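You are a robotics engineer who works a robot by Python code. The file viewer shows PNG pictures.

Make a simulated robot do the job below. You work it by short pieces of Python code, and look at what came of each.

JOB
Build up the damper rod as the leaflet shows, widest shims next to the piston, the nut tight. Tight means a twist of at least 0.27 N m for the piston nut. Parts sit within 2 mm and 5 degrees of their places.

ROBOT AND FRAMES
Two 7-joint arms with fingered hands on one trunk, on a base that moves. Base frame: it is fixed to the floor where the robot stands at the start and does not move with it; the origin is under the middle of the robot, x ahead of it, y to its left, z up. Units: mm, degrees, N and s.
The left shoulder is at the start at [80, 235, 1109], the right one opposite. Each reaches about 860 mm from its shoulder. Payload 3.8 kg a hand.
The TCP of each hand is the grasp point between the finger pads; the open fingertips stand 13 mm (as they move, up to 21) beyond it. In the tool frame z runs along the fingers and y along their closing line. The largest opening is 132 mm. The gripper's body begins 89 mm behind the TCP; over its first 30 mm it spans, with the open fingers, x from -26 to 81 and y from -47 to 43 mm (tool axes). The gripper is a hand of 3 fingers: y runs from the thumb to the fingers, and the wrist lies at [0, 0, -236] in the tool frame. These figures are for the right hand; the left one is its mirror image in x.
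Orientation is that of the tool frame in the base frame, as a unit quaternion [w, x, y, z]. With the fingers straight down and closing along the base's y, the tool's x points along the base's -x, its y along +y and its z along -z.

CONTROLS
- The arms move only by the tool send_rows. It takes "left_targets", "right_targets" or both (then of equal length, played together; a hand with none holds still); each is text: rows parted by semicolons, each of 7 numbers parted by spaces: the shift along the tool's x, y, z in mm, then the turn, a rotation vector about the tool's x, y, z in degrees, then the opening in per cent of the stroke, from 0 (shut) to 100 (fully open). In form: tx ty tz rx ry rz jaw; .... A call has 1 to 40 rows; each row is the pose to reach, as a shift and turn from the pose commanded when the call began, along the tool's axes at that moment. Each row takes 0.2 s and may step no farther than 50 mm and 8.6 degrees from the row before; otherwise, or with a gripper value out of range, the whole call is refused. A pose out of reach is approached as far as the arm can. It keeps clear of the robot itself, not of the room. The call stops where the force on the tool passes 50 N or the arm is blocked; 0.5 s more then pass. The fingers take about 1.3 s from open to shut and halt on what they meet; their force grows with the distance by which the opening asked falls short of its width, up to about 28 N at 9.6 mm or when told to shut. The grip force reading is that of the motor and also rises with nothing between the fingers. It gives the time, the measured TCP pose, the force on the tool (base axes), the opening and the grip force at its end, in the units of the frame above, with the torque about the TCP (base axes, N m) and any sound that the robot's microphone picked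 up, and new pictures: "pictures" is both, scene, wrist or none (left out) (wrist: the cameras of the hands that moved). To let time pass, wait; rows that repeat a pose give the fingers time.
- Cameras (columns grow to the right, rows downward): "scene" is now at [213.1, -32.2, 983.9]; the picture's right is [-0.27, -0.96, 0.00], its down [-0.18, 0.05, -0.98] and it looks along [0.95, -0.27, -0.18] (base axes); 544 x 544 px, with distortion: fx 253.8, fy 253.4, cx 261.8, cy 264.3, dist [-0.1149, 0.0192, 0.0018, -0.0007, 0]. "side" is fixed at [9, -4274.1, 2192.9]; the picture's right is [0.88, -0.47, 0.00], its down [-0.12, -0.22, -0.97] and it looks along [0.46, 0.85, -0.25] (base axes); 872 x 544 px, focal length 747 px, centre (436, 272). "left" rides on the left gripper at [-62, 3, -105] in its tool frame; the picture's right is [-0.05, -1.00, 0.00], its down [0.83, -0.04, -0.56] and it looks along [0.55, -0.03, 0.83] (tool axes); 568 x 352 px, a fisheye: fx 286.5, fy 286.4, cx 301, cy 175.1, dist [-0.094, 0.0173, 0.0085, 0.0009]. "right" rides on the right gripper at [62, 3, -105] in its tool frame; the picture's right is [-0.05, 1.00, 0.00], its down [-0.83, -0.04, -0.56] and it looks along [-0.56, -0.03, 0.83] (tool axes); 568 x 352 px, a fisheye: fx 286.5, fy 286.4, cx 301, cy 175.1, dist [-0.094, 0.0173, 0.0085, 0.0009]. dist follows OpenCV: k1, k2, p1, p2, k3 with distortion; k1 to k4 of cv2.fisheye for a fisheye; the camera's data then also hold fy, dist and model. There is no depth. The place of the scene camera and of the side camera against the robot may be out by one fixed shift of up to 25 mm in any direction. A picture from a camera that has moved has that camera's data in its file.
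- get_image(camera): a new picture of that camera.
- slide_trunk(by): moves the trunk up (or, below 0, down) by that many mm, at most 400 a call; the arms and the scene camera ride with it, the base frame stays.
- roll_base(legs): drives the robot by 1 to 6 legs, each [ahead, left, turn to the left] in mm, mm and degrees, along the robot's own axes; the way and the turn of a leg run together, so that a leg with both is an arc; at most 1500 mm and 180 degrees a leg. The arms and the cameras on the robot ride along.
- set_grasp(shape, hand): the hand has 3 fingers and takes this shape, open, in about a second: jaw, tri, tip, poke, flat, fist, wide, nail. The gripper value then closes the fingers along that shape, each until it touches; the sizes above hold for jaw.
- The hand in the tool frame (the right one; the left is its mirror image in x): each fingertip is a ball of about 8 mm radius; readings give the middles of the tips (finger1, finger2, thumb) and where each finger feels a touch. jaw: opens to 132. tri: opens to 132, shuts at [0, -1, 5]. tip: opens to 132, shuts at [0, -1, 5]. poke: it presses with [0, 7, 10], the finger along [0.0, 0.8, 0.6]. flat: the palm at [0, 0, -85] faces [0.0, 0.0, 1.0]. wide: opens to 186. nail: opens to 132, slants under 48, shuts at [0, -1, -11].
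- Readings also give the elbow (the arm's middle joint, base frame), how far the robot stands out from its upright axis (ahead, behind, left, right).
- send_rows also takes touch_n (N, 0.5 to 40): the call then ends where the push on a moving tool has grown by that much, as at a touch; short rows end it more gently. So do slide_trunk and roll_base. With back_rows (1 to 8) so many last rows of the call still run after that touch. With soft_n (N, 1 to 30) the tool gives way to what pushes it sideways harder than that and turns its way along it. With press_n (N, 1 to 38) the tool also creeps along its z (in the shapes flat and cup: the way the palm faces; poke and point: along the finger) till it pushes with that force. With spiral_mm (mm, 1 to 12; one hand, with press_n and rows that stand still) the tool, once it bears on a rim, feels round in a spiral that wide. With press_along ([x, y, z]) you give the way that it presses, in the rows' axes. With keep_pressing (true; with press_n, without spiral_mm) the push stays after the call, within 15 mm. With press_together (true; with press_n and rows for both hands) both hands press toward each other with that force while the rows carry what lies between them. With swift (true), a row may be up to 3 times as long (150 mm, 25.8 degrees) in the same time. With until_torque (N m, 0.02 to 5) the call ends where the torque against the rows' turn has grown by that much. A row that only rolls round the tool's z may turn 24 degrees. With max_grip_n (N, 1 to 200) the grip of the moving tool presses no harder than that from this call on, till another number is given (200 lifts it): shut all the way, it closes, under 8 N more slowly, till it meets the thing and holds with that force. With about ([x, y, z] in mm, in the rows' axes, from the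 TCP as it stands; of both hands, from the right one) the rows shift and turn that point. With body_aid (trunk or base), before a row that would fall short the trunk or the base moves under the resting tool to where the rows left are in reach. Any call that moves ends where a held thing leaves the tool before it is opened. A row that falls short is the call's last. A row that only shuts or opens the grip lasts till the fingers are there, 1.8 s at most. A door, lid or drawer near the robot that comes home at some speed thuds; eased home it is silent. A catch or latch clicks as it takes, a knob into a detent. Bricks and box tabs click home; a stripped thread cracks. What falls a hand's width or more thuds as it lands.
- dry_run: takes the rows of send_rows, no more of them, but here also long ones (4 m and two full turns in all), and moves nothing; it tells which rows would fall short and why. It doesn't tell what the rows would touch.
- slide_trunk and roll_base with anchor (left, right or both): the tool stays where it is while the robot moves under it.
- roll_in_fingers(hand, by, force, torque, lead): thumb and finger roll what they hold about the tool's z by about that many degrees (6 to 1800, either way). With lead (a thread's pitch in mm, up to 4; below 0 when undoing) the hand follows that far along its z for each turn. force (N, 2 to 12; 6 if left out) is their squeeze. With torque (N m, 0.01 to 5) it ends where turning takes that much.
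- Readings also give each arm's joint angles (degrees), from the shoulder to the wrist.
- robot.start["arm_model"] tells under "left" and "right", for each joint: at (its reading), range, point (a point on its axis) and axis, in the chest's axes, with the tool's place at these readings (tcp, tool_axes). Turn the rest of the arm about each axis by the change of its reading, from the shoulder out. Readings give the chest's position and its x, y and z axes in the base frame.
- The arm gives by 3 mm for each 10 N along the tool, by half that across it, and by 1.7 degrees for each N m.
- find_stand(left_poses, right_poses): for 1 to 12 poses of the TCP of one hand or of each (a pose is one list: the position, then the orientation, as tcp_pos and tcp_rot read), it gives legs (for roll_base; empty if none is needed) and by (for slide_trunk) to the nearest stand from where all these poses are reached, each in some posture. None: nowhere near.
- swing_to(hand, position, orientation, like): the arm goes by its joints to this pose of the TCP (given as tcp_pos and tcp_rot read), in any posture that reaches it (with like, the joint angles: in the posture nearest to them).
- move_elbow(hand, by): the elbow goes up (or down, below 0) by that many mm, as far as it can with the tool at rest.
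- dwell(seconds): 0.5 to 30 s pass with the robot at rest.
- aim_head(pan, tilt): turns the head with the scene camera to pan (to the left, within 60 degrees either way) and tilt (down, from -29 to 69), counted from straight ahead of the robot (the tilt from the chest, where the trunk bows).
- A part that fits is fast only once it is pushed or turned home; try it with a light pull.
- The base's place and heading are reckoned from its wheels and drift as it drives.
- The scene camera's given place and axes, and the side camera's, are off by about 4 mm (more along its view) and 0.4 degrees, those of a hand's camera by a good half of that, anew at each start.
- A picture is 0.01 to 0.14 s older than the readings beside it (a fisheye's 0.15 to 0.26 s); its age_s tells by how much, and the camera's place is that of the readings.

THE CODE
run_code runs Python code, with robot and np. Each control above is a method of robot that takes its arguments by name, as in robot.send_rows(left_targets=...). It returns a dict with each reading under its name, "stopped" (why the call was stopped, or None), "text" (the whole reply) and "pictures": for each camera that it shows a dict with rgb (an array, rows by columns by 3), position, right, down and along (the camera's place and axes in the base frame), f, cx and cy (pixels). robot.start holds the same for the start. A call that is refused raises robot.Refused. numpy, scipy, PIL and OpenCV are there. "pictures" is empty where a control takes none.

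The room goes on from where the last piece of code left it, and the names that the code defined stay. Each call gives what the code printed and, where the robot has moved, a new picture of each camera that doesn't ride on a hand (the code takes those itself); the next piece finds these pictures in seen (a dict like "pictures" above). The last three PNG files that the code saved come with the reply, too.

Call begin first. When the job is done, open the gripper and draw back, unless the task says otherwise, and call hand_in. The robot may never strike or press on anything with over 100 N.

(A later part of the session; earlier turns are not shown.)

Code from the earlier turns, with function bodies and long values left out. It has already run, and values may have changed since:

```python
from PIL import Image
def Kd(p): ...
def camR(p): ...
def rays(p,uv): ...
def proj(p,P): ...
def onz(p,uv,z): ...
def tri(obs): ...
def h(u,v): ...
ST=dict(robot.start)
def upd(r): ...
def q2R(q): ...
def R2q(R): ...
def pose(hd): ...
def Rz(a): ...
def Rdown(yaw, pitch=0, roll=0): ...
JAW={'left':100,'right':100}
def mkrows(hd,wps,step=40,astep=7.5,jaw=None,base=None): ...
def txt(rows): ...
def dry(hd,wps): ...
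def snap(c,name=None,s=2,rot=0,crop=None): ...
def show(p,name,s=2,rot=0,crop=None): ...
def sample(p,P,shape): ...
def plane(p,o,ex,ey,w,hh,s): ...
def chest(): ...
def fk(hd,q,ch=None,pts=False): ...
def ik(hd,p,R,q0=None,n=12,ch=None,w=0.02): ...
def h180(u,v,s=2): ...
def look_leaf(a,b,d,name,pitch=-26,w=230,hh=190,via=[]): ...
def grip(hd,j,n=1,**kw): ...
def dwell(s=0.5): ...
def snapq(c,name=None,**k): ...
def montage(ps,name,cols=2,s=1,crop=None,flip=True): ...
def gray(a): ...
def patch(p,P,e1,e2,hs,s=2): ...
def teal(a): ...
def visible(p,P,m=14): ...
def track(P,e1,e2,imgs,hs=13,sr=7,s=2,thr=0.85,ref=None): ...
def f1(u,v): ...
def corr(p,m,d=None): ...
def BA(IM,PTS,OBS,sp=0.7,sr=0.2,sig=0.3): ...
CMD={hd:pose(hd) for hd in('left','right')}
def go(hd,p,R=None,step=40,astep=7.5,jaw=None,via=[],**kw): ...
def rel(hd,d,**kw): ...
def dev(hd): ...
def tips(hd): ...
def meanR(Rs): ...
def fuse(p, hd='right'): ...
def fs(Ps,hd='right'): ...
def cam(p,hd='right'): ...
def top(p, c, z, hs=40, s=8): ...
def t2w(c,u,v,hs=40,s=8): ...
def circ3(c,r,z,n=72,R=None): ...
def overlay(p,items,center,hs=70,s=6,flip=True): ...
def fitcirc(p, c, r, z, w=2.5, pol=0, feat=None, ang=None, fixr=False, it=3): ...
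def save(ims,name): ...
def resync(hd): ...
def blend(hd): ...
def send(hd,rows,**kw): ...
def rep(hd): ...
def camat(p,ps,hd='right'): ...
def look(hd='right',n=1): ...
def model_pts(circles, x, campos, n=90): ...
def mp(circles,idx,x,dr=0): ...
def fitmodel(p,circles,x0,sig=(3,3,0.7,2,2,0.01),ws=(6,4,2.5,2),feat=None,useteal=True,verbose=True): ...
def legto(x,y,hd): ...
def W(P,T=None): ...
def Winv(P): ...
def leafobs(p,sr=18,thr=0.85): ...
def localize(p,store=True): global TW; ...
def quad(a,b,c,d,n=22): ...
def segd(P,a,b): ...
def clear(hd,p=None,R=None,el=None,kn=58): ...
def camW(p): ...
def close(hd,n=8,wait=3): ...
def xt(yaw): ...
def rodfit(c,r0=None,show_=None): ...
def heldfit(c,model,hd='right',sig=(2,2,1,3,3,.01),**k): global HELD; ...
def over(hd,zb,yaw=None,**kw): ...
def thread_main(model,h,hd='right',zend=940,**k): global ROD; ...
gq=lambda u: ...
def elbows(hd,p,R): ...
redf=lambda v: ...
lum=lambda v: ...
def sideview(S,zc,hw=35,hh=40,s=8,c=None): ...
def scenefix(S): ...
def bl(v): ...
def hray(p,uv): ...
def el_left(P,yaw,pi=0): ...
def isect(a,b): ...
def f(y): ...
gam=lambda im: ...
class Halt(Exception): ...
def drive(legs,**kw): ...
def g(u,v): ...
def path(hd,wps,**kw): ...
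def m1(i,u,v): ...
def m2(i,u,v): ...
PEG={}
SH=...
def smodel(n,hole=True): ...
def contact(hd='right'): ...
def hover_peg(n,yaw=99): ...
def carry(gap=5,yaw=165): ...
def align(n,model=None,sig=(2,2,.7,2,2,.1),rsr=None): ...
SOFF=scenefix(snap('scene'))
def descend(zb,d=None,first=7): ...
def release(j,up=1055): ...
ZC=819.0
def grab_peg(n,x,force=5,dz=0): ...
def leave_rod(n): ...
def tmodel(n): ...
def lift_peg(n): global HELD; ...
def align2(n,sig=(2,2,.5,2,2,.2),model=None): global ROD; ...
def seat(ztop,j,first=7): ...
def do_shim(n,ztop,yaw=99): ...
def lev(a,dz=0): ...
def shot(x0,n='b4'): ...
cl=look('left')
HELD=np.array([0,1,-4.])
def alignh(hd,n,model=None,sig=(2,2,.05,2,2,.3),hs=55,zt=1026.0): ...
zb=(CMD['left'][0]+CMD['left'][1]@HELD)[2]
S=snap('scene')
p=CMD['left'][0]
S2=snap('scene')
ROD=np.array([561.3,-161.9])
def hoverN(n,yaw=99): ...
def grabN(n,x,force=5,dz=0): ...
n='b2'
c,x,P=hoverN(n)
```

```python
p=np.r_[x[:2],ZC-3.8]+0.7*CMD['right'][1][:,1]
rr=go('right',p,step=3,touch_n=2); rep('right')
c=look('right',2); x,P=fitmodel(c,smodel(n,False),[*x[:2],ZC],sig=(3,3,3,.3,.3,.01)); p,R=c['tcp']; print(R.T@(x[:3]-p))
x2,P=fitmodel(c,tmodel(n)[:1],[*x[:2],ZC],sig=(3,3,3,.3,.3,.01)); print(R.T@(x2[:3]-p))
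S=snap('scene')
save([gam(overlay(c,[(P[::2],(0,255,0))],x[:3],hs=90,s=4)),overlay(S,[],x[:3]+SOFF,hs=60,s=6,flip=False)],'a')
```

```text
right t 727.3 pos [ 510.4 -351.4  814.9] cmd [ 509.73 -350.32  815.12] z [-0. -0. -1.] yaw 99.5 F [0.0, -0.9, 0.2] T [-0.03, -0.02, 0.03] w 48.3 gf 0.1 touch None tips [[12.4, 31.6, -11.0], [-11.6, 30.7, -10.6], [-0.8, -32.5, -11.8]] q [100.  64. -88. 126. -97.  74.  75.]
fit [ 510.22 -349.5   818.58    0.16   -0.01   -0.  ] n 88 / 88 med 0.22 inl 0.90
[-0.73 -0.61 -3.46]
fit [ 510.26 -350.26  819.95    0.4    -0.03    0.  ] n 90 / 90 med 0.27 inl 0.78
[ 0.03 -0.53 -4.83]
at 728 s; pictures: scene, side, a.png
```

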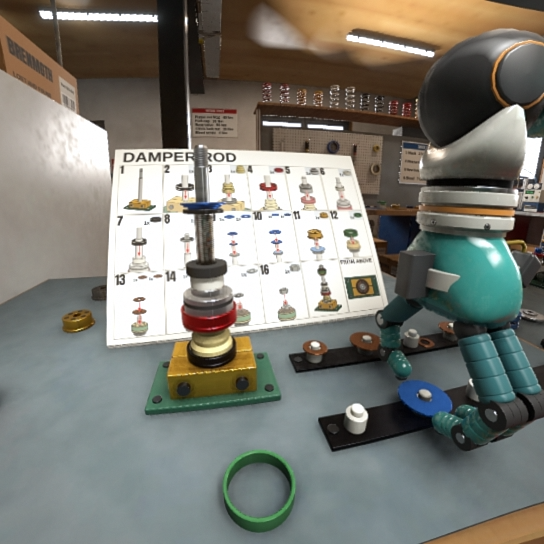

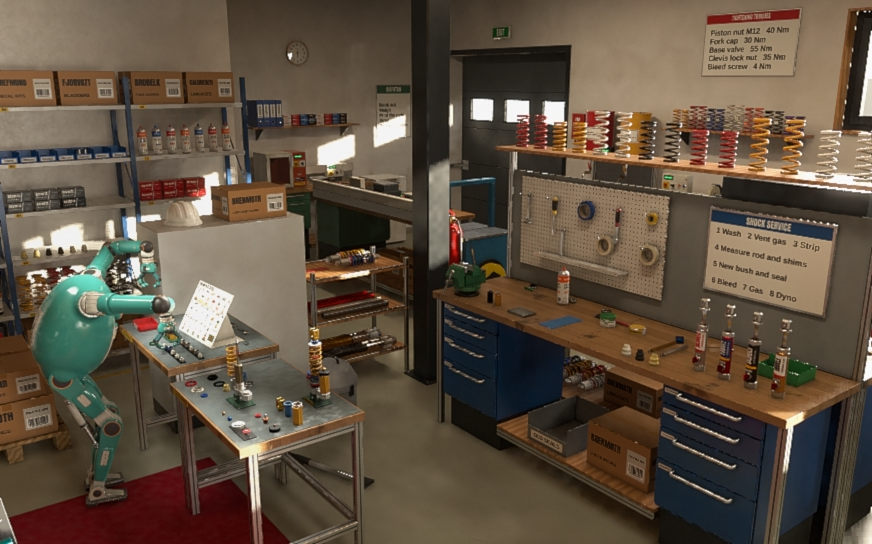

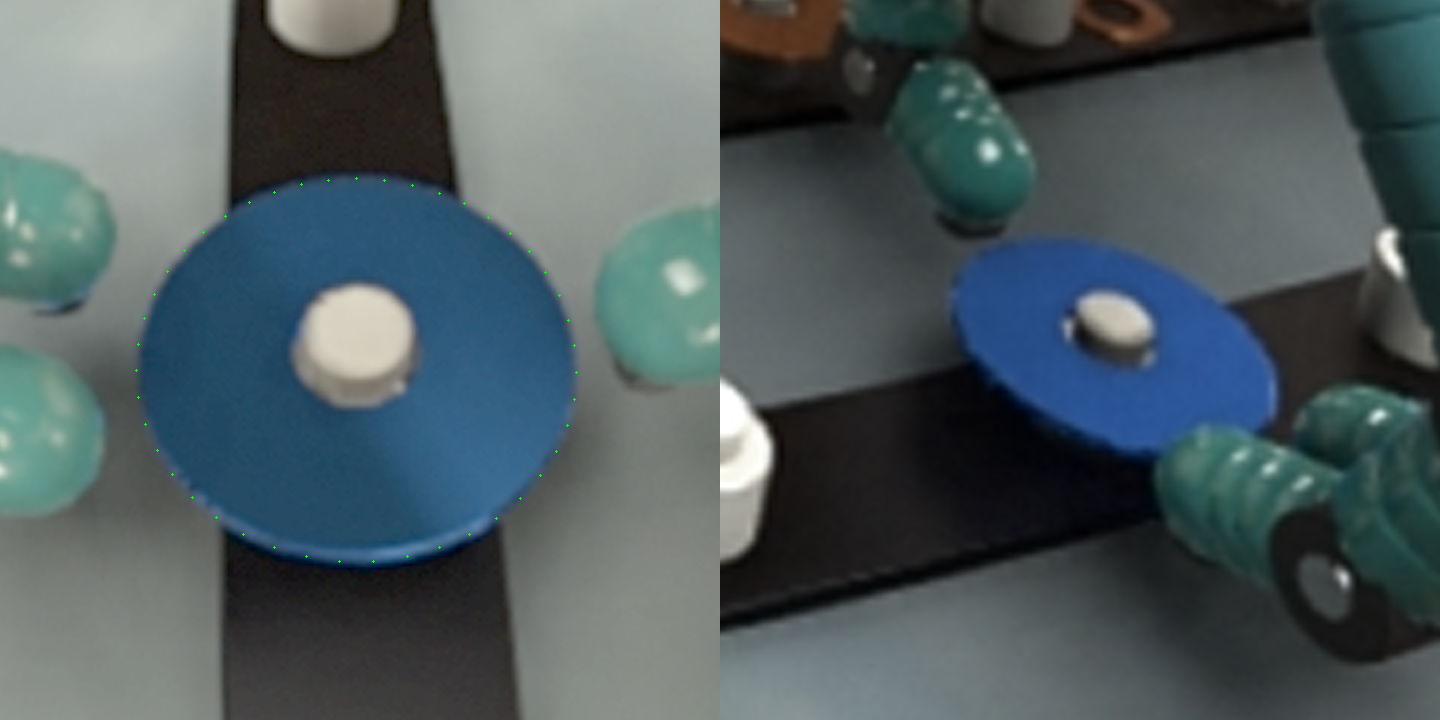

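```python
close('right',5,wait=4)
def liftN(n,up=10):
    global HELD
    r=rel('right',[0,0,up],step=2.5)
    if r['stopped']: raise Halt()
    HELD=np.array([0,-0.7,-3.3]); c=look('right',2)
    x,P=heldfit(c,smodel(n),sig=(2,2,2,5,5,.02)); print('HELD',HELD,ST['right_touch'],ST['right_fingertips'],ST['right_grip_width'])
    return x,gam(overlay(c,[(P[::2],(0,255,0))],x[:3],hs=70,s=5))
T=ST['right_touch']
if T and all(t is not None for t in T):
    x,i0=liftN(n)
    grip('right',0,n=10); c=look('right',2); x,P=heldfit(c,smodel(n),sig=(2,2,2,5,5,.02)); print('HELD',HELD,ST['right_touch'])
    save([i0,gam(overlay(c,[(P[::2],(0,255,0))],x[:3],hs=70,s=5))],'a')
else: save([gam(overlay(look(),[],x[:3],hs=70,s=5))],'a')
```

```text
right t 729.9 pos [ 510.4 -351.3  815.6] cmd [ 509.73 -350.32  815.12] z [-0. -0. -1.] yaw 99.5 F [-0.1, -0.5, 1.6] T [0.01, -0.02, 0.02] w 33.6 gf 4.8 touch [[8.4, 19.9, -5.3], [-8.2, 19.7, -3.9], [0.2, -22.1, -4.3]] tips [[11.4, 23.6, -11.0], [-11.8, 24.2, -10.6], [-0.1, -27.3, -12.3]] q [100.  64. -88. 126. -97.  74.  75.]
fit [ 509.99 -348.85  826.94    1.81    1.01    0.01] n 153 / 176 med 0.18 inl 0.88
HELD [-1.23 -0.29 -1.74] [[8.2, 19.8, -3.5], [-7.7, 20.1, -4.2], [-0.6, -21.9, -3.8]] [[11.4, 23.6, -11.0], [-11.8, 24.2, -10.6], [-0.1, -27.3, -12.3]] 33.3
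fit [ 510.   -348.71  826.69    2.07    1.17    0.01] n 153 / 176 med 0.18 inl 0.90
HELD [-1.37 -0.32 -1.49] [[7.6, 19.8, -4.4], [-7.5, 20.1, -4.2], [0.6, -22.4, -3.6]]
at 734 s; pictures: scene, side, a.png
```

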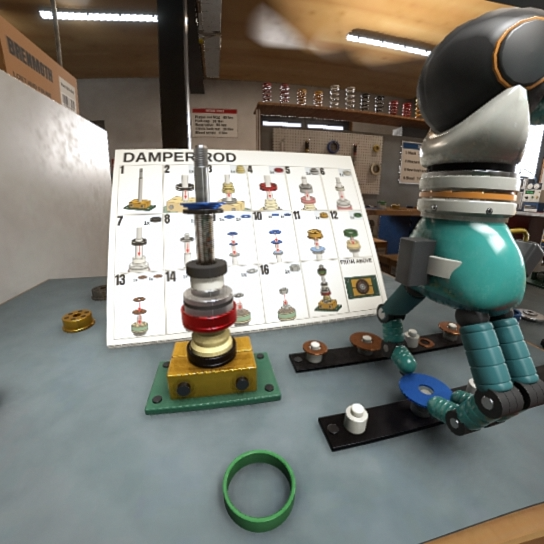

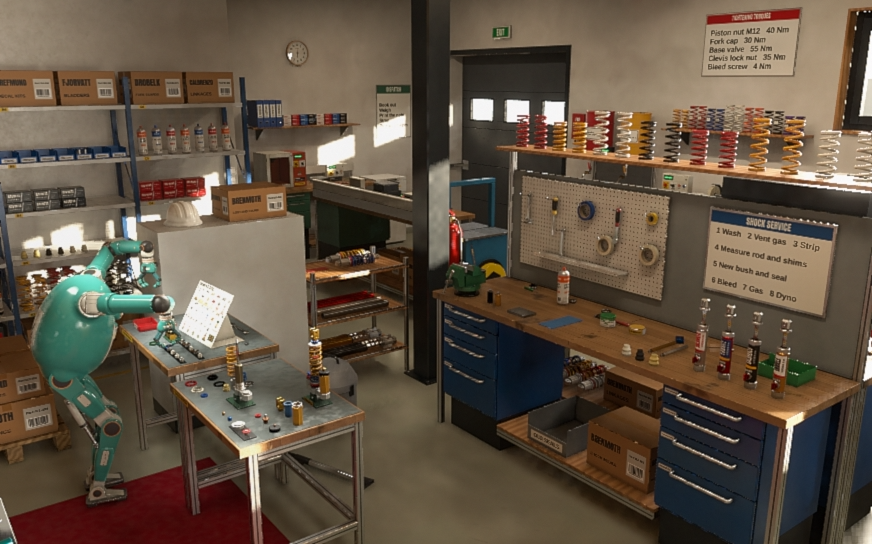

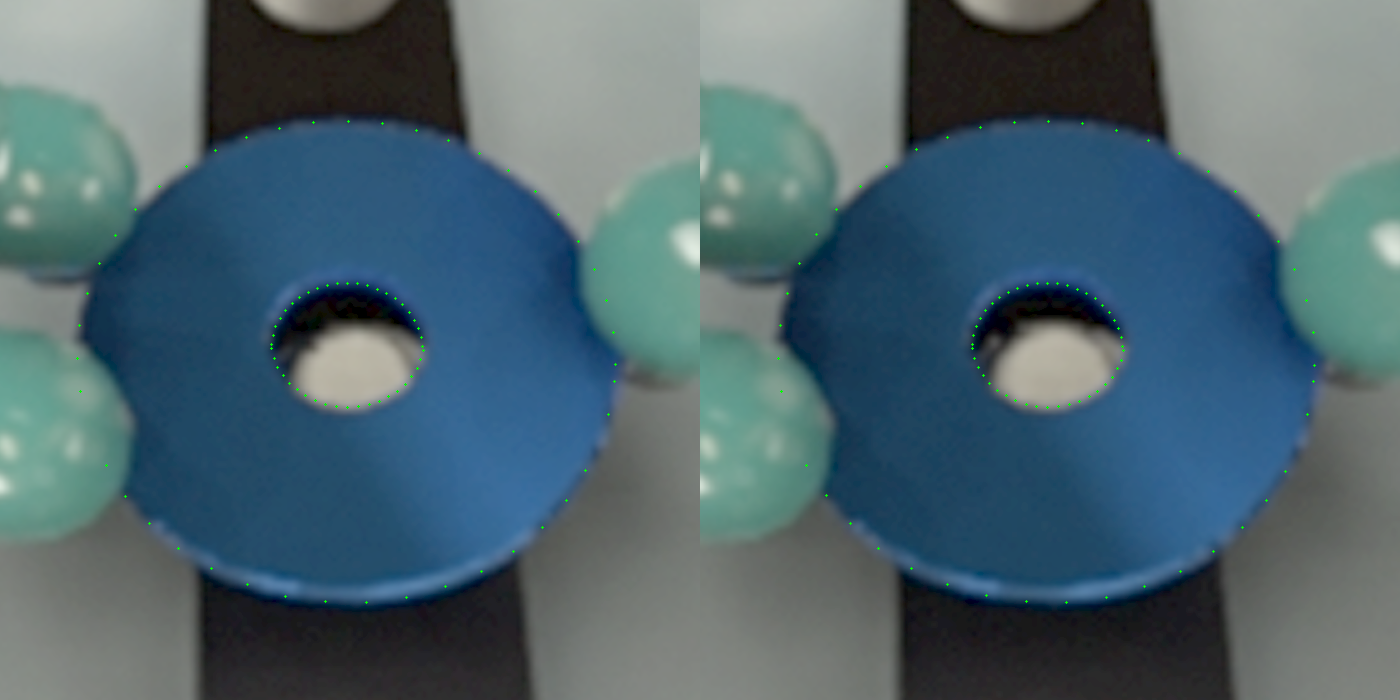

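```python
HELD=np.array([-0.3,-0.4,-3.2])
carry(3.0,yaw=165)
d,rr,ims=alignh('right',n,hs=66); save(ims,'a')
```

```text
fit [ 561.13 -161.88 1030.46   -1.7     0.07    0.25] n 145 / 180 med 0.21 inl 0.72
fit [ 561.4  -161.21 1026.     -0.     -0.     -0.17] n 90 / 90 med 0.39 inl 0.66
offset [0.27 0.67] part is right of rod by 0.60 gap 4.462386646634968 HELD [-0.89 -0.27 -3.2 ] touch [[8.1, 20.0, -4.0], [-8.0, 20.4, -4.2], [0.3, -22.7, -4.3]] F [0.6, 0.0, -1.0]
at 740 s; pictures: scene, side, a.png
```

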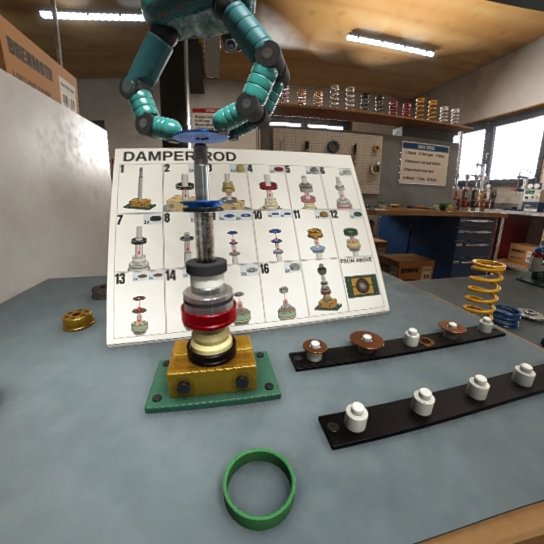

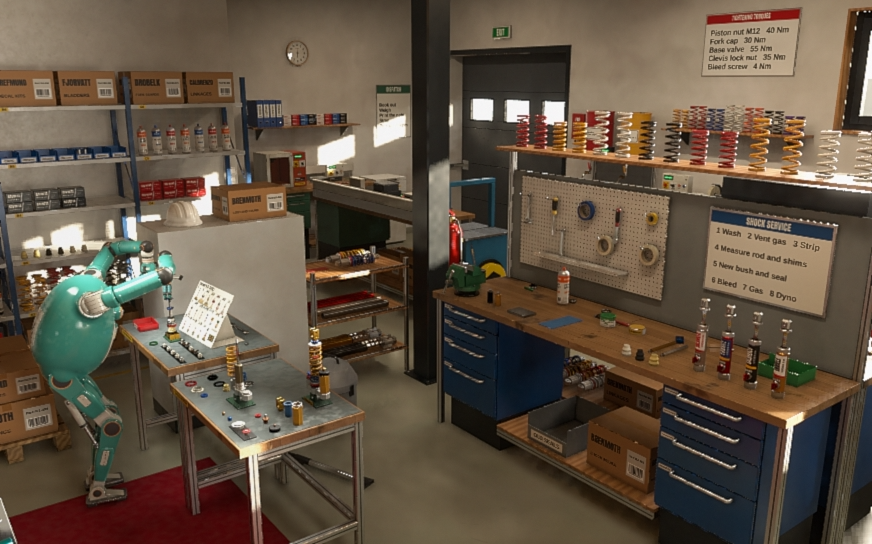

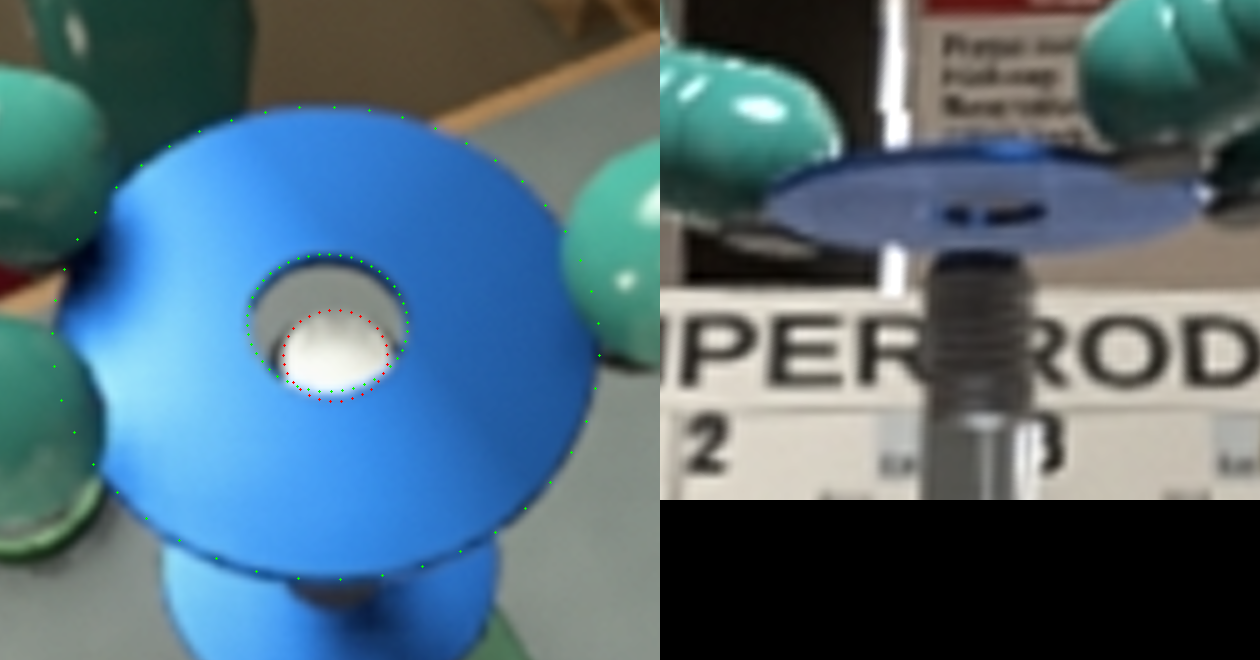

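```python
ZTH={'right':1025.8,'left':1026.0}
def zbot(hd): return (CMD[hd][0]+CMD[hd][1]@HELD)[2]
def fine(hd,n,d,hs=66,model=None,gap=1.6,tol=0.55):
    global ROD
    for k in range(5):
        r=rel(hd,[d[0],d[1],ZTH[hd]+gap-zbot(hd)],step=0.9,touch_n=2)
        if r['stopped']: raise Halt('touch while aligning')
        d,rr,ims=alignh(hd,n,hs=hs,zt=ZTH[hd],model=model)
        if np.linalg.norm(rr-ROD)>3.5 or np.linalg.norm(d)>3: save(ims,'a'); raise Halt('odd fit')
        ROD=rr
        if np.linalg.norm(d)<tol: return d,ims
    save(ims,'a'); raise Halt('no convergence')
def enter(hd,d,depth=6):
    r=rel(hd,[0.7*d[0],0.7*d[1],ZTH[hd]-depth-zbot(hd)],step=0.7,touch_n=3); rep(hd)
    c=look(hd); S=snap('scene'); zb=zbot(hd)
    return r,[overlay(c,[],[*ROD,zb],hs=66,s=5),sideview(S,zb,30,25,10)[0]]
d,ims=fine('right',n,d); save(ims,'a')
r,ims=enter('right',d); save(ims,'b')
```

```text
fit [ 560.97 -161.5  1027.2    -0.62   -0.21    0.03] n 145 / 180 med 0.19 inl 0.71
fit [ 561.44 -160.57 1025.8     0.     -0.      0.03] n 90 / 90 med 0.15 inl 1.00
offset [0.47 0.93] part is right of rod by 0.81 gap 1.401119640637262 HELD [-1.11 -0.12 -3.2 ] touch [[8.4, 19.4, -3.5], [-8.5, 20.2, -3.9], [-0.1, -22.6, -3.8]] F [-0.6, 0.0, -0.8]
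fit [ 561.95 -160.47 1027.4     1.55    2.48   -0.77] n 151 / 180 med 0.32 inl 0.66
fit [ 561.44 -160.86 1025.8    -0.     -0.      0.03] n 90 / 90 med 0.11 inl 1.00
offset [-0.51 -0.39] part is right of rod by -0.28 gap 1.602584917966169 HELD [-0.67 -0.44 -3.2 ] touch [[8.4, 20.4, -3.9], [-8.7, 19.9, -3.9], [-0.1, -21.9, -4.2]] F [-0.1, -0.3, 0.0]
fit [ 561.49 -160.77 1027.32    1.44    2.81   -0.85] n 151 / 180 med 0.27 inl 0.62
fit [ 560.94 -161.09 1025.8    -0.     -0.      0.02] n 90 / 90 med 0.12 inl 1.00
offset [-0.56 -0.32] part is right of rod by -0.20 gap 1.5223109954656593 HELD [-0.7  -0.53 -3.21] touch [[8.4, 19.9, -4.5], [-7.8, 20.1, -3.7], [0.6, -22.0, -4.1]] F [0.2, 0.1, -0.3]
fit [ 560.59 -161.   1027.25   -1.95   -0.84    0.17] n 147 / 180 med 0.29 inl 0.64
fit [ 561.36 -161.32 1025.8    -0.      0.      0.03] n 90 / 90 med 0.12 inl 1.00
offset [ 0.77 -0.32] part is right of rod by -0.47 gap 1.4510930963185729 HELD [-1.01 -0.4  -3.21] touch [[7.7, 19.9, -3.7], [-8.4, 20.0, -3.7], [0.1, -23.0, -4.4]] F [-0.4, -0.1, 0.0]
fit [ 561.43 -161.18 1027.32   -2.06   -1.14    0.2 ] n 147 / 180 med 0.20 inl 0.82
fit [ 562.1  -160.43 1025.8    -0.     -0.      0.02] n 90 / 90 med 0.08 inl 0.99
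offset [0.67 0.75] part is right of rod by 0.60 gap 1.5183111362914588 HELD [-1.03 -0.43 -3.21] touch [[7.4, 19.4, -3.9], [-8.5, 20.0, -4.0], [0.0, -21.7, -3.6]] F [0.7, -0.3, 0.2]
Traceback (most recent call last):
  File "code124", line 17, in <module>
    d,ims=fine('right',n,d); save(ims,'a')
          ~~~~^^^^^^^^^^^^^
  File "code124", line 12, in fine
    save(ims,'a'); raise Halt('no convergence')
                   ^^^^^^^^^^^^^^^^^^^^^^^^^^^^
Halt: no convergence
at 746 s; pictures: scene, side, a.png
```

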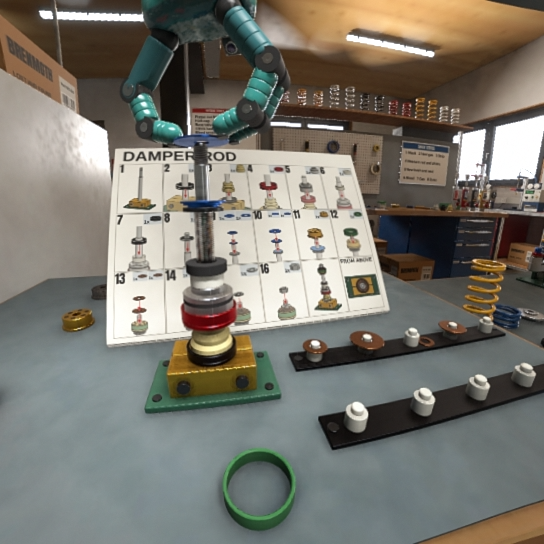

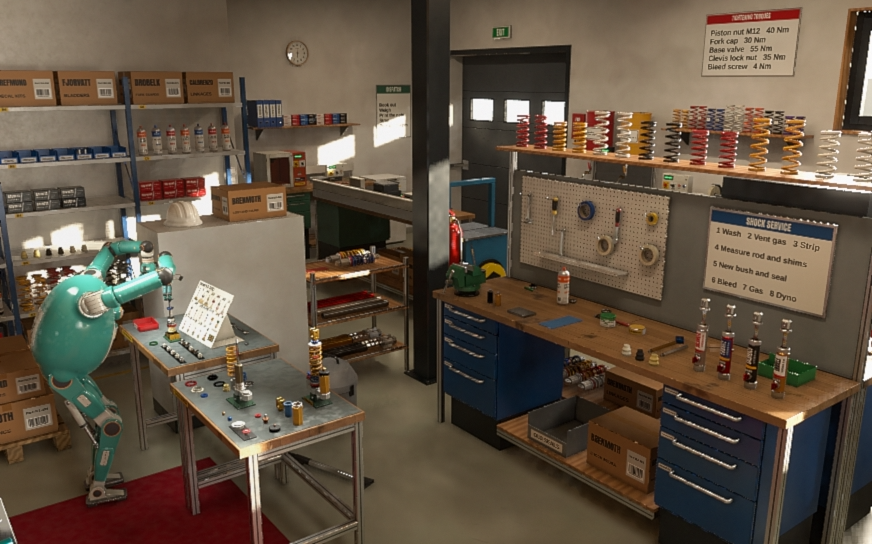

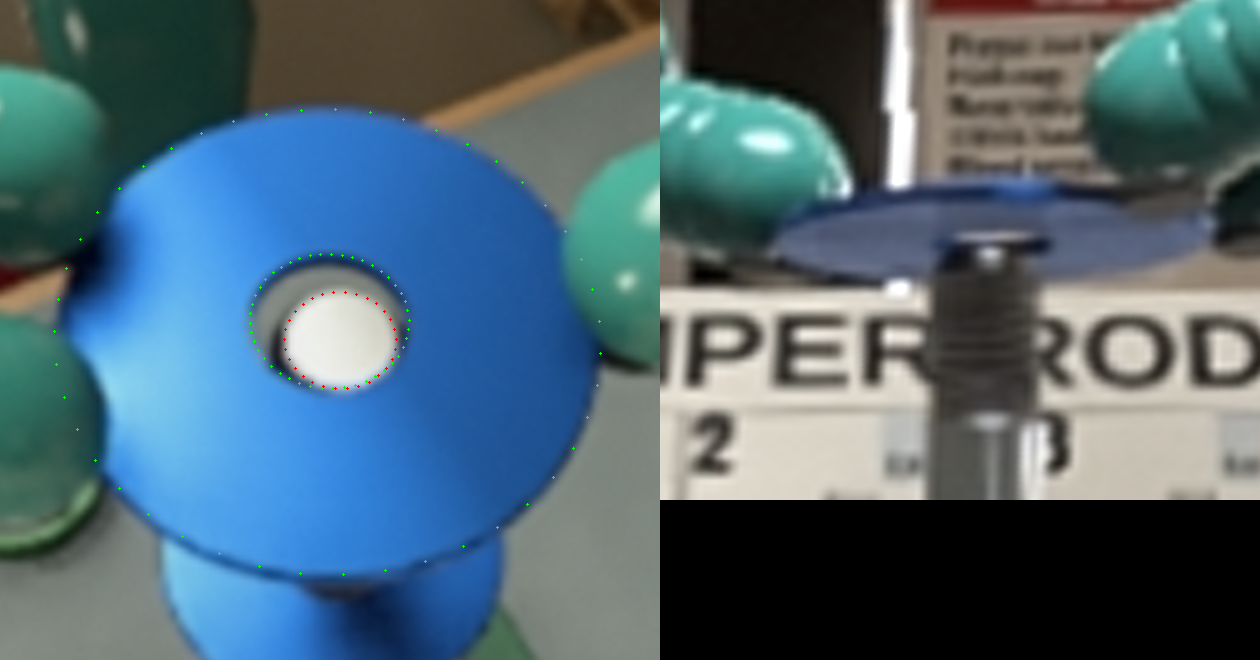

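```python
r,ims=enter('right',np.array([0.3,0.55])/0.7); save(ims,'b')
```

```text
right t 748.5 pos [ 562.1 -162.7 1016.1] cmd [ 562.53 -161.55 1016.51] z [ 0. -0. -1.] yaw 164.7 F [-0.2, 0.9, 0.4] T [0.0, 0.02, 0.03] w 33.4 gf 5.1 touch [[6.8, 20.0, -3.5], [-7.7, 19.8, -4.4], [-0.2, -21.5, -4.0]] tips [[11.4, 23.6, -11.0], [-11.8, 24.2, -10.6], [-1.0, -27.2, -11.3]] q [125.  35. -74.  92. -74.  93.  10.]
at 749 s; pictures: scene, side, b.png
```

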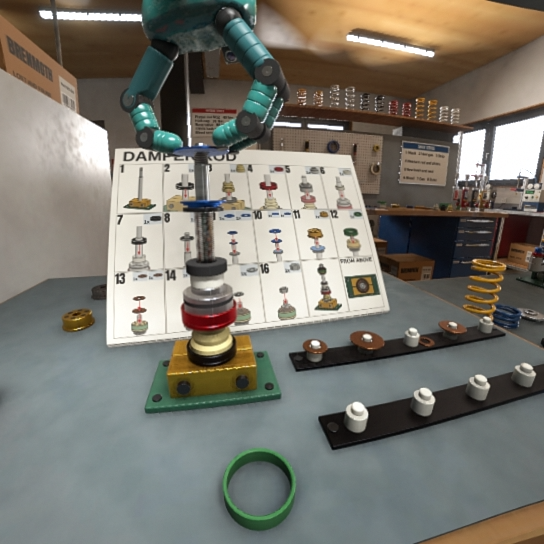

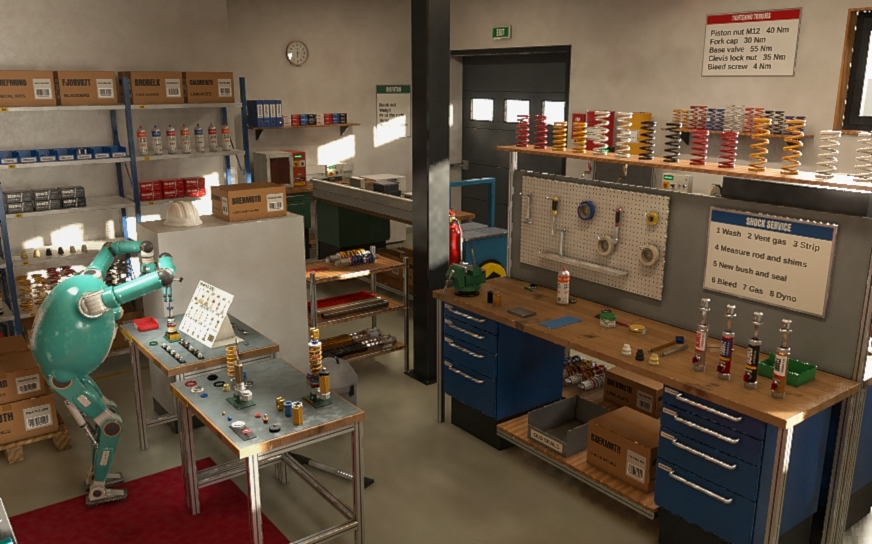

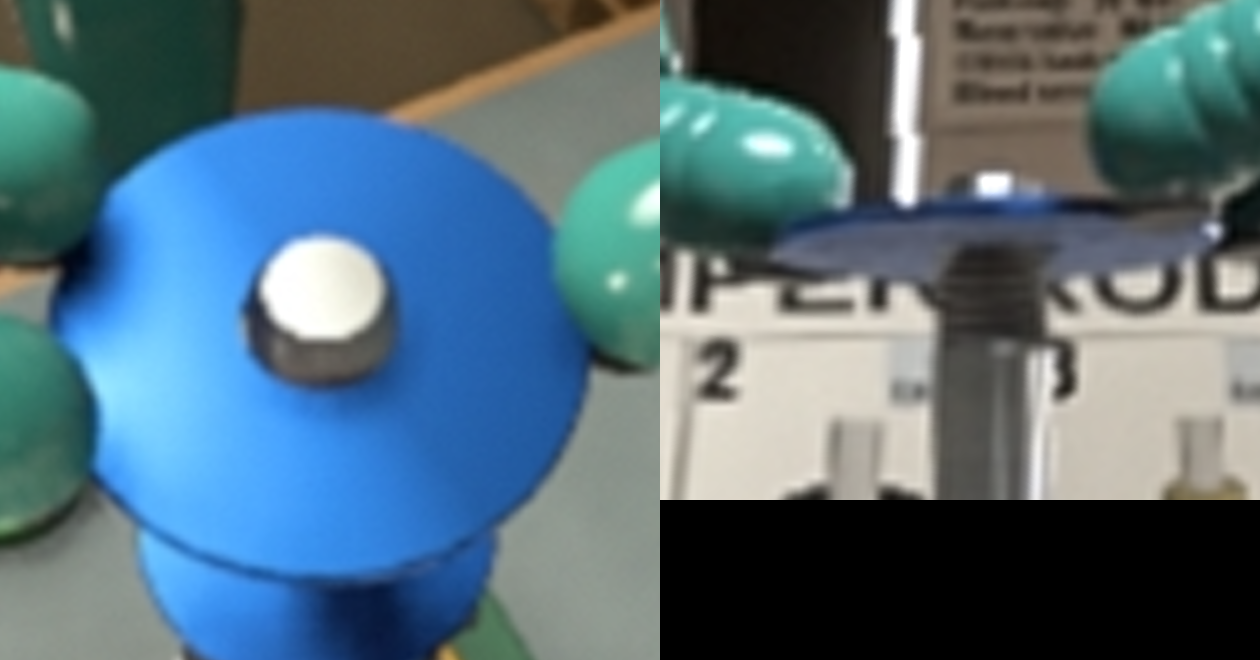

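```python
def slide(hd,ztop,tn=4,above=1.0):
    for k in range(4):
        r=rel(hd,[0,0,ztop+above-zbot(hd)],step=1.5,touch_n=tn); rep(hd)
        if not r['stopped'] or zbot(hd)<ztop+above+1.5: return True
        if 'left the tool' in r['stopped'] or ST[hd+'_force'][2]>2.5: return False
        F=np.array(ST[hd+'_force']); rel(hd,[0.15*F[0],0.15*F[1],0])
    return False
def letgo(hd,j,zc,up=1052):
    S0=snap('scene'); grip(hd,j,n=3); dwell(0.5); c=look(hd)
    p=CMD[hd][0]; go(hd,[p[0],p[1],up],step=15); S=snap('scene')
    return [sideview(S0,zc,30,25,10)[0],overlay(c,[],[*ROD,zc],hs=62,s=4),sideview(S,zc,30,25,10)[0]]
ok=slide('right',980.0)
if ok: save(letgo('right',52/1.32,982),'a')
else: save([sideview(snap('scene'),zbot('right'),30,25,10)[0]],'a')
```

```text
right t 754.6 pos [ 561.4 -161.6  977.5] cmd [ 562.34 -161.56  977.74] z [ 0. -0. -1.] yaw 164.7 F [0.3, -0.7, 0.2] T [-0.01, 0.04, -0.01] w 32.8 gf 5.6 touch [[8.5, 20.4, -3.4], [-8.1, 20.0, -4.9], [0.9, -22.2, -3.7]] tips [[11.4, 23.6, -11.0], [-11.8, 24.2, -10.6], [-0.5, -26.7, -12.5]] q [122.  35. -76.  95. -77.  90.  11.]
at 759 s; pictures: scene, side, a.png
```

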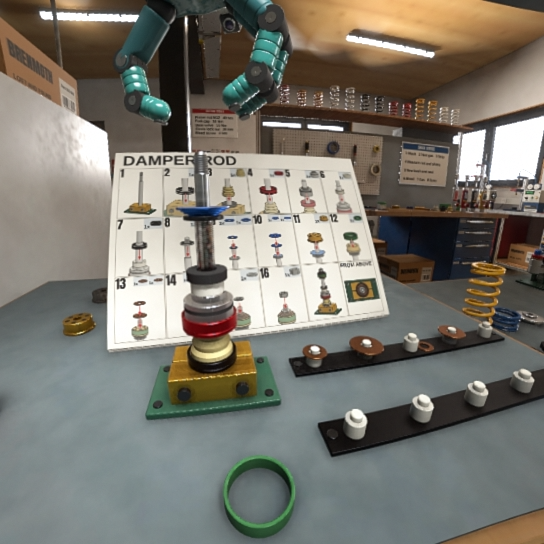

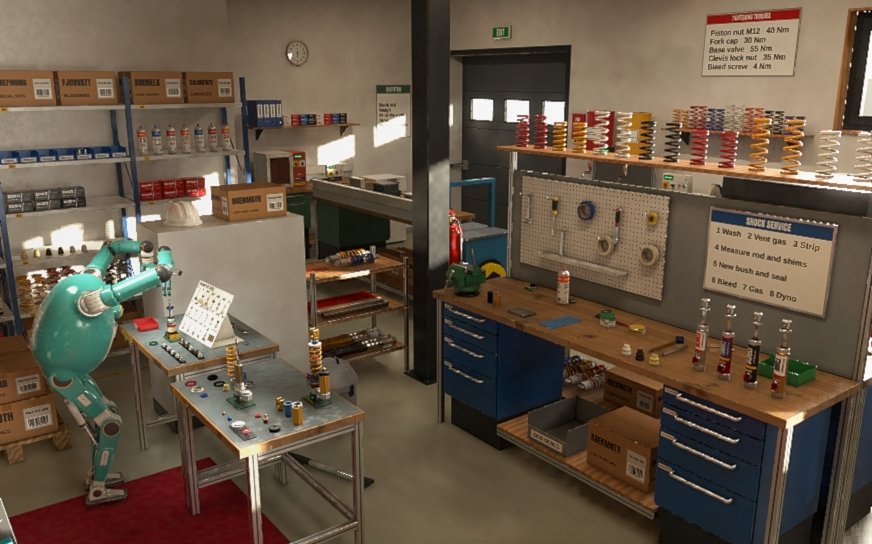

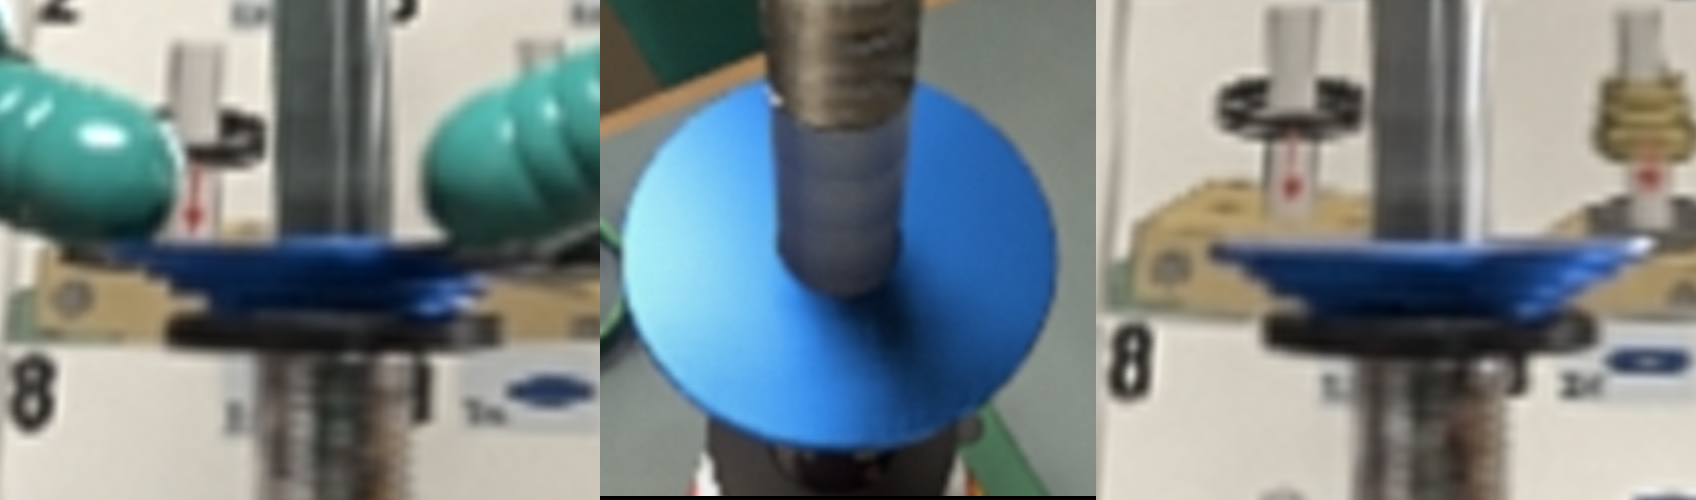

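```python
path('right',[([520,-300,1065],Rdown(135)),([490,-430,1050],Rdown(105))],step=35)
r=upd(robot.set_grasp(shape='jaw',hand='left')); JAW['left']=100
PP=onz(cl,[[455,60]],812); print(PP, onz(cl,[[419,112],[509,88],[511,49]],801))
for yaw in (30,45,60,75,90):
    for z in (816,900): el_left(Winv([PP[0],PP[1],z]),yaw)
```

```text
[678.52  67.62 812.  ] [[623.1  -20.16 801.  ]
 [810.7   24.46 801.  ]
 [807.96  96.17 801.  ]]
[662.59  72.84 816.  ] 30 [ 98.  67. -87.  88. -86.  73. -17.] [ 432.  243. 1139.] {'leaf': ('body', 17)}
[662.59  72.84 900.  ] 30 [108.  71. -89.  90. -79.  79. -18.] [ 423.  245. 1186.] {'leaf': ('t1', 4)}
[662.59  72.84 816.  ] 45 [ 98.  67. -87.  88. -86.  73.  -2.] [ 432.  243. 1139.] {'leaf': ('body', 20)}
[662.59  72.84 900.  ] 45 [108.  71. -89.  90. -79.  79.  -3.] [ 423.  245. 1186.] {'leaf': ('t1', 16)}
[662.59  72.84 816.  ] 60 [ 98.  67. -87.  88. -86.  73.  13.] [ 432.  243. 1139.] {'leaf': ('body', 24)}
[662.59  72.84 900.  ] 60 [108.  71. -89.  90. -79.  79.  12.] [ 423.  245. 1186.] {'leaf': ('t1', 27)}
[662.59  72.84 816.  ] 75 [ 98.  67. -87.  88. -86.  73.  28.] [ 432.  243. 1139.] {'leaf': ('box', 24)}
[662.59  72.84 900.  ] 75 [108.  71. -89.  90. -79.  79.  27.] [ 423.  245. 1186.] {'leaf': ('body', 33)}
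[662.59  72.84 816.  ] 90 [ 98.  67. -87.  88. -86.  73.  43.] [ 432.  243. 1139.] {'leaf': ('box', 20)}
[662.59  72.84 900.  ] 90 [108.  71. -89.  90. -79.  79.  42.] [ 423.  245. 1186.] {'leaf': ('body', 37)}
at 762 s; pictures: scene, side
```

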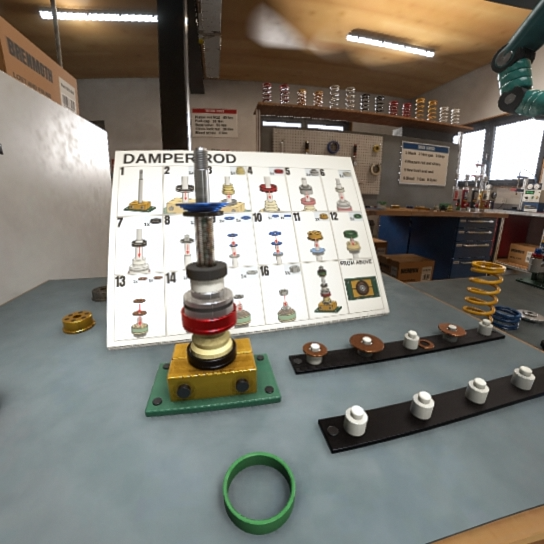

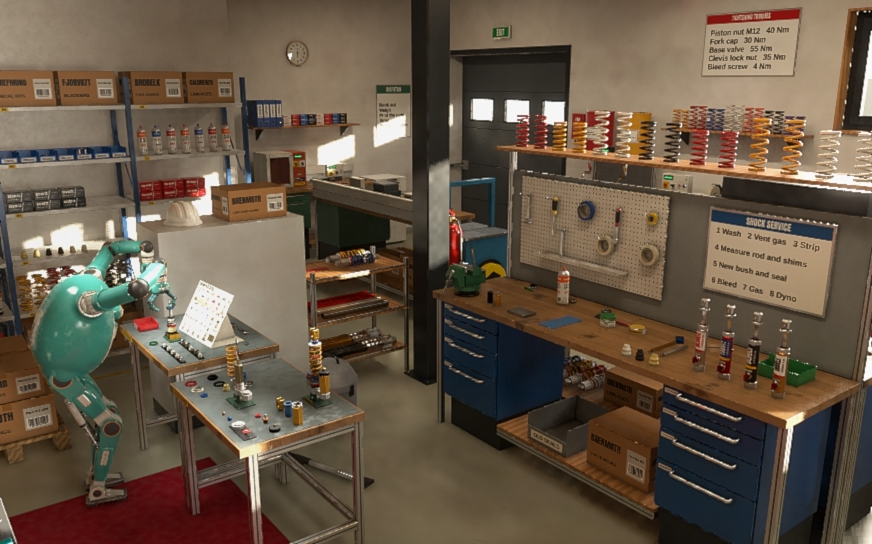

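```python
path('left',[([580,90,970],Rdown(65)),([660,80,900],Rdown(72))],step=25,jaw=66/1.32)
r=go('left',[PP[0]-3,PP[1]+3,865],step=8,touch_n=2.5); rep('left'); print(clear('left'),ST['left_elbow'])
c=look('left',2)
Image.fromarray(gam(c['rgb'])).resize((1136,704),Image.BICUBIC).save('b.png')
save([gam(overlay(c,[],[*PP[:2],810],hs=65,s=6)),gam(top(c,PP,817,40,8))],'a')
```

```text
left t 768.0 pos [676.1  69.8 865.8] cmd [675.71  70.35 865.27] z [-0.  0. -1.] yaw 72.0 F [-0.5, -0.5, 0.7] T [0.02, 0.02, 0.03] w 65.4 gf 0.0 touch None tips [[-12.4, 40.6, 5.3], [12.0, 41.4, 5.5], [-0.2, -41.9, 5.0]] q [ 99.  70. -81.  91. -85.  80.  25.]
{'leaf': ('body', 29)} [442.4, 246.6, 1151.8]
at 768 s; pictures: scene, side, b.png, a.png
```

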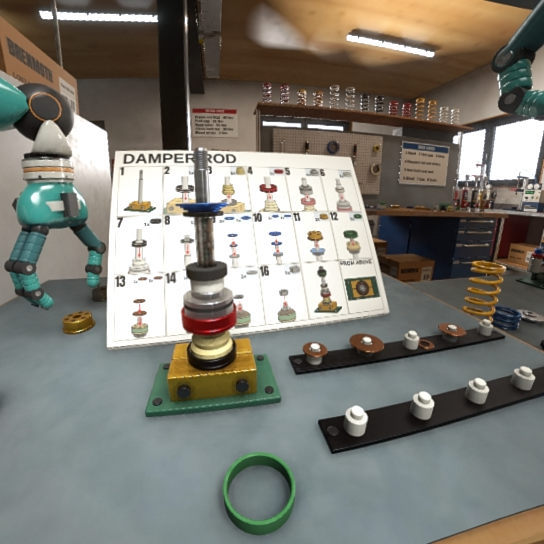

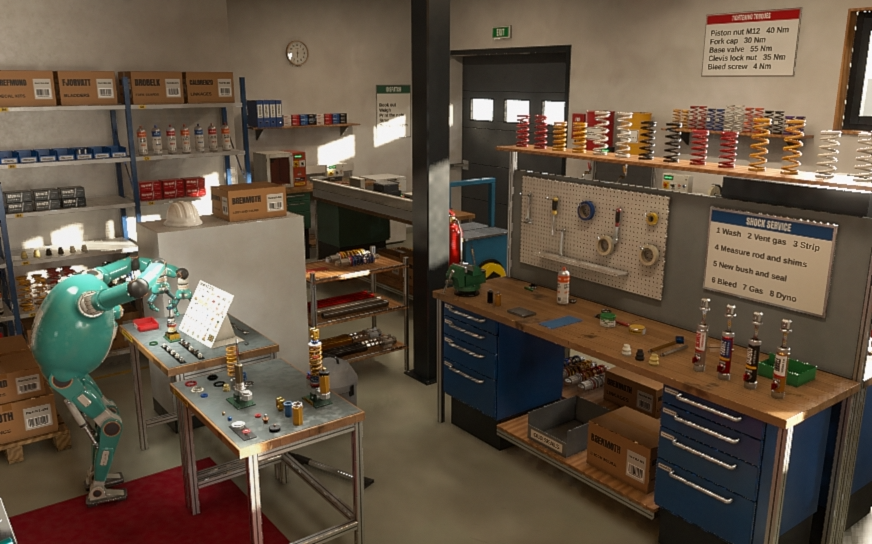

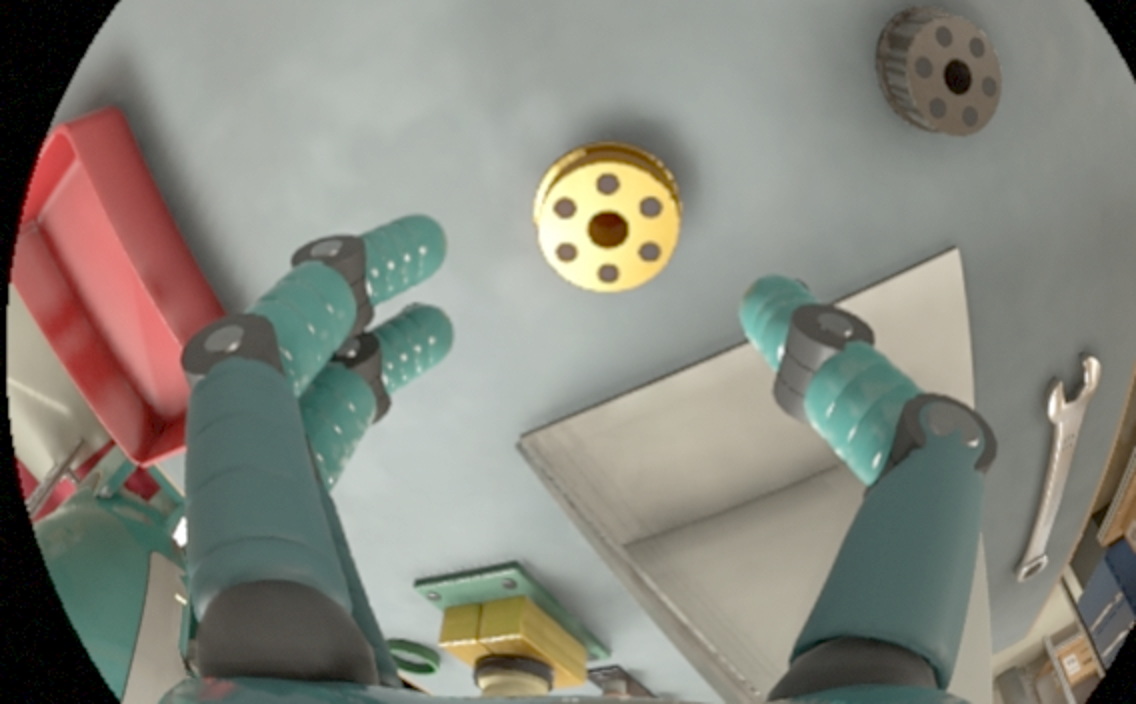

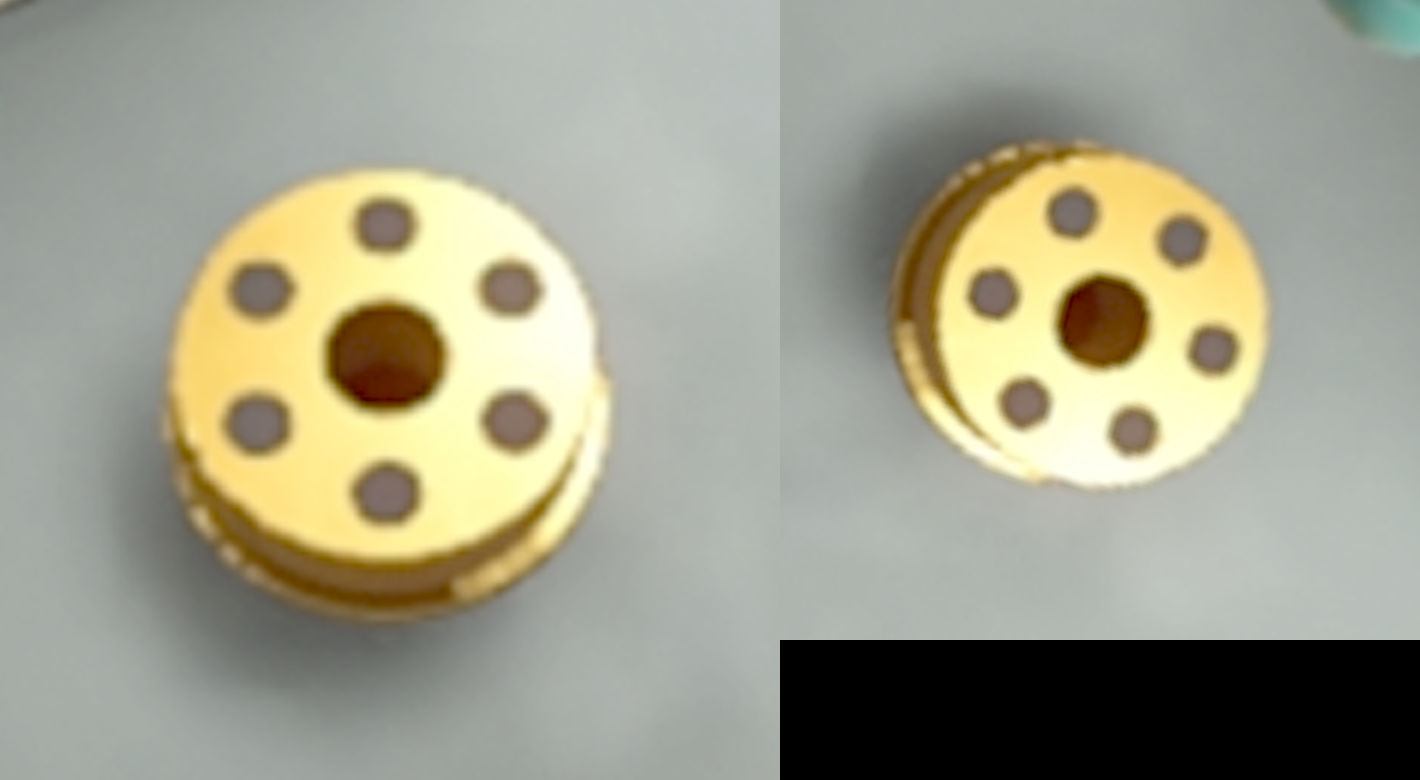

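```python
for hh in (13,15,17,19):
    cc,rb,_,_=fitcirc(c,[676.5,66.5],20.7,801+hh,w=2.5,pol=-1,feat=lambda v:v[...,0]-v[...,2]*0.3)
    ch,rh,_,_=fitcirc(c,cc,5.8,801+hh,w=2,pol=1)
    a0=np.degrees(np.arctan2(*(c['position'][:2]-cc)[::-1]))
    cf,rf,nn,e=fitcirc(c,cc,23.5,801,w=2.5,pol=-1,feat=lambda v:v[...,0]-v[...,2],ang=np.arange(a0-85,a0+86,3))
    print(hh,cc,rb,ch,rh,cf,rf,nn,e)
S=snap('scene'); save([overlay(S,[],np.r_[PP[:2],810]+SOFF,hs=25,s=14,flip=False)],'a')
```

```text
13 [678.1   66.21] 20.880631446291403 [678.04  66.14] 6.199303670779905 [678.35  67.05] 23.517628187538463 57 0.12311137433596997
15 [678.28  66.98] 20.60622360134469 [678.23  66.91] 6.120750111541734 [678.37  67.1 ] 23.484335398212323 57 0.07923270912069214
17 [678.46  67.75] 20.346311518646544 [678.4   67.68] 6.045792207692163 [678.39  67.12] 23.450982496677607 57 0.12278176485484593
19 [678.63  68.53] 20.074186264987627 [678.59  68.46] 5.96666478616321 [678.35  67.03] 23.523069451298095 57 0.11427154192410427
at 768 s; pictures: a.png
```

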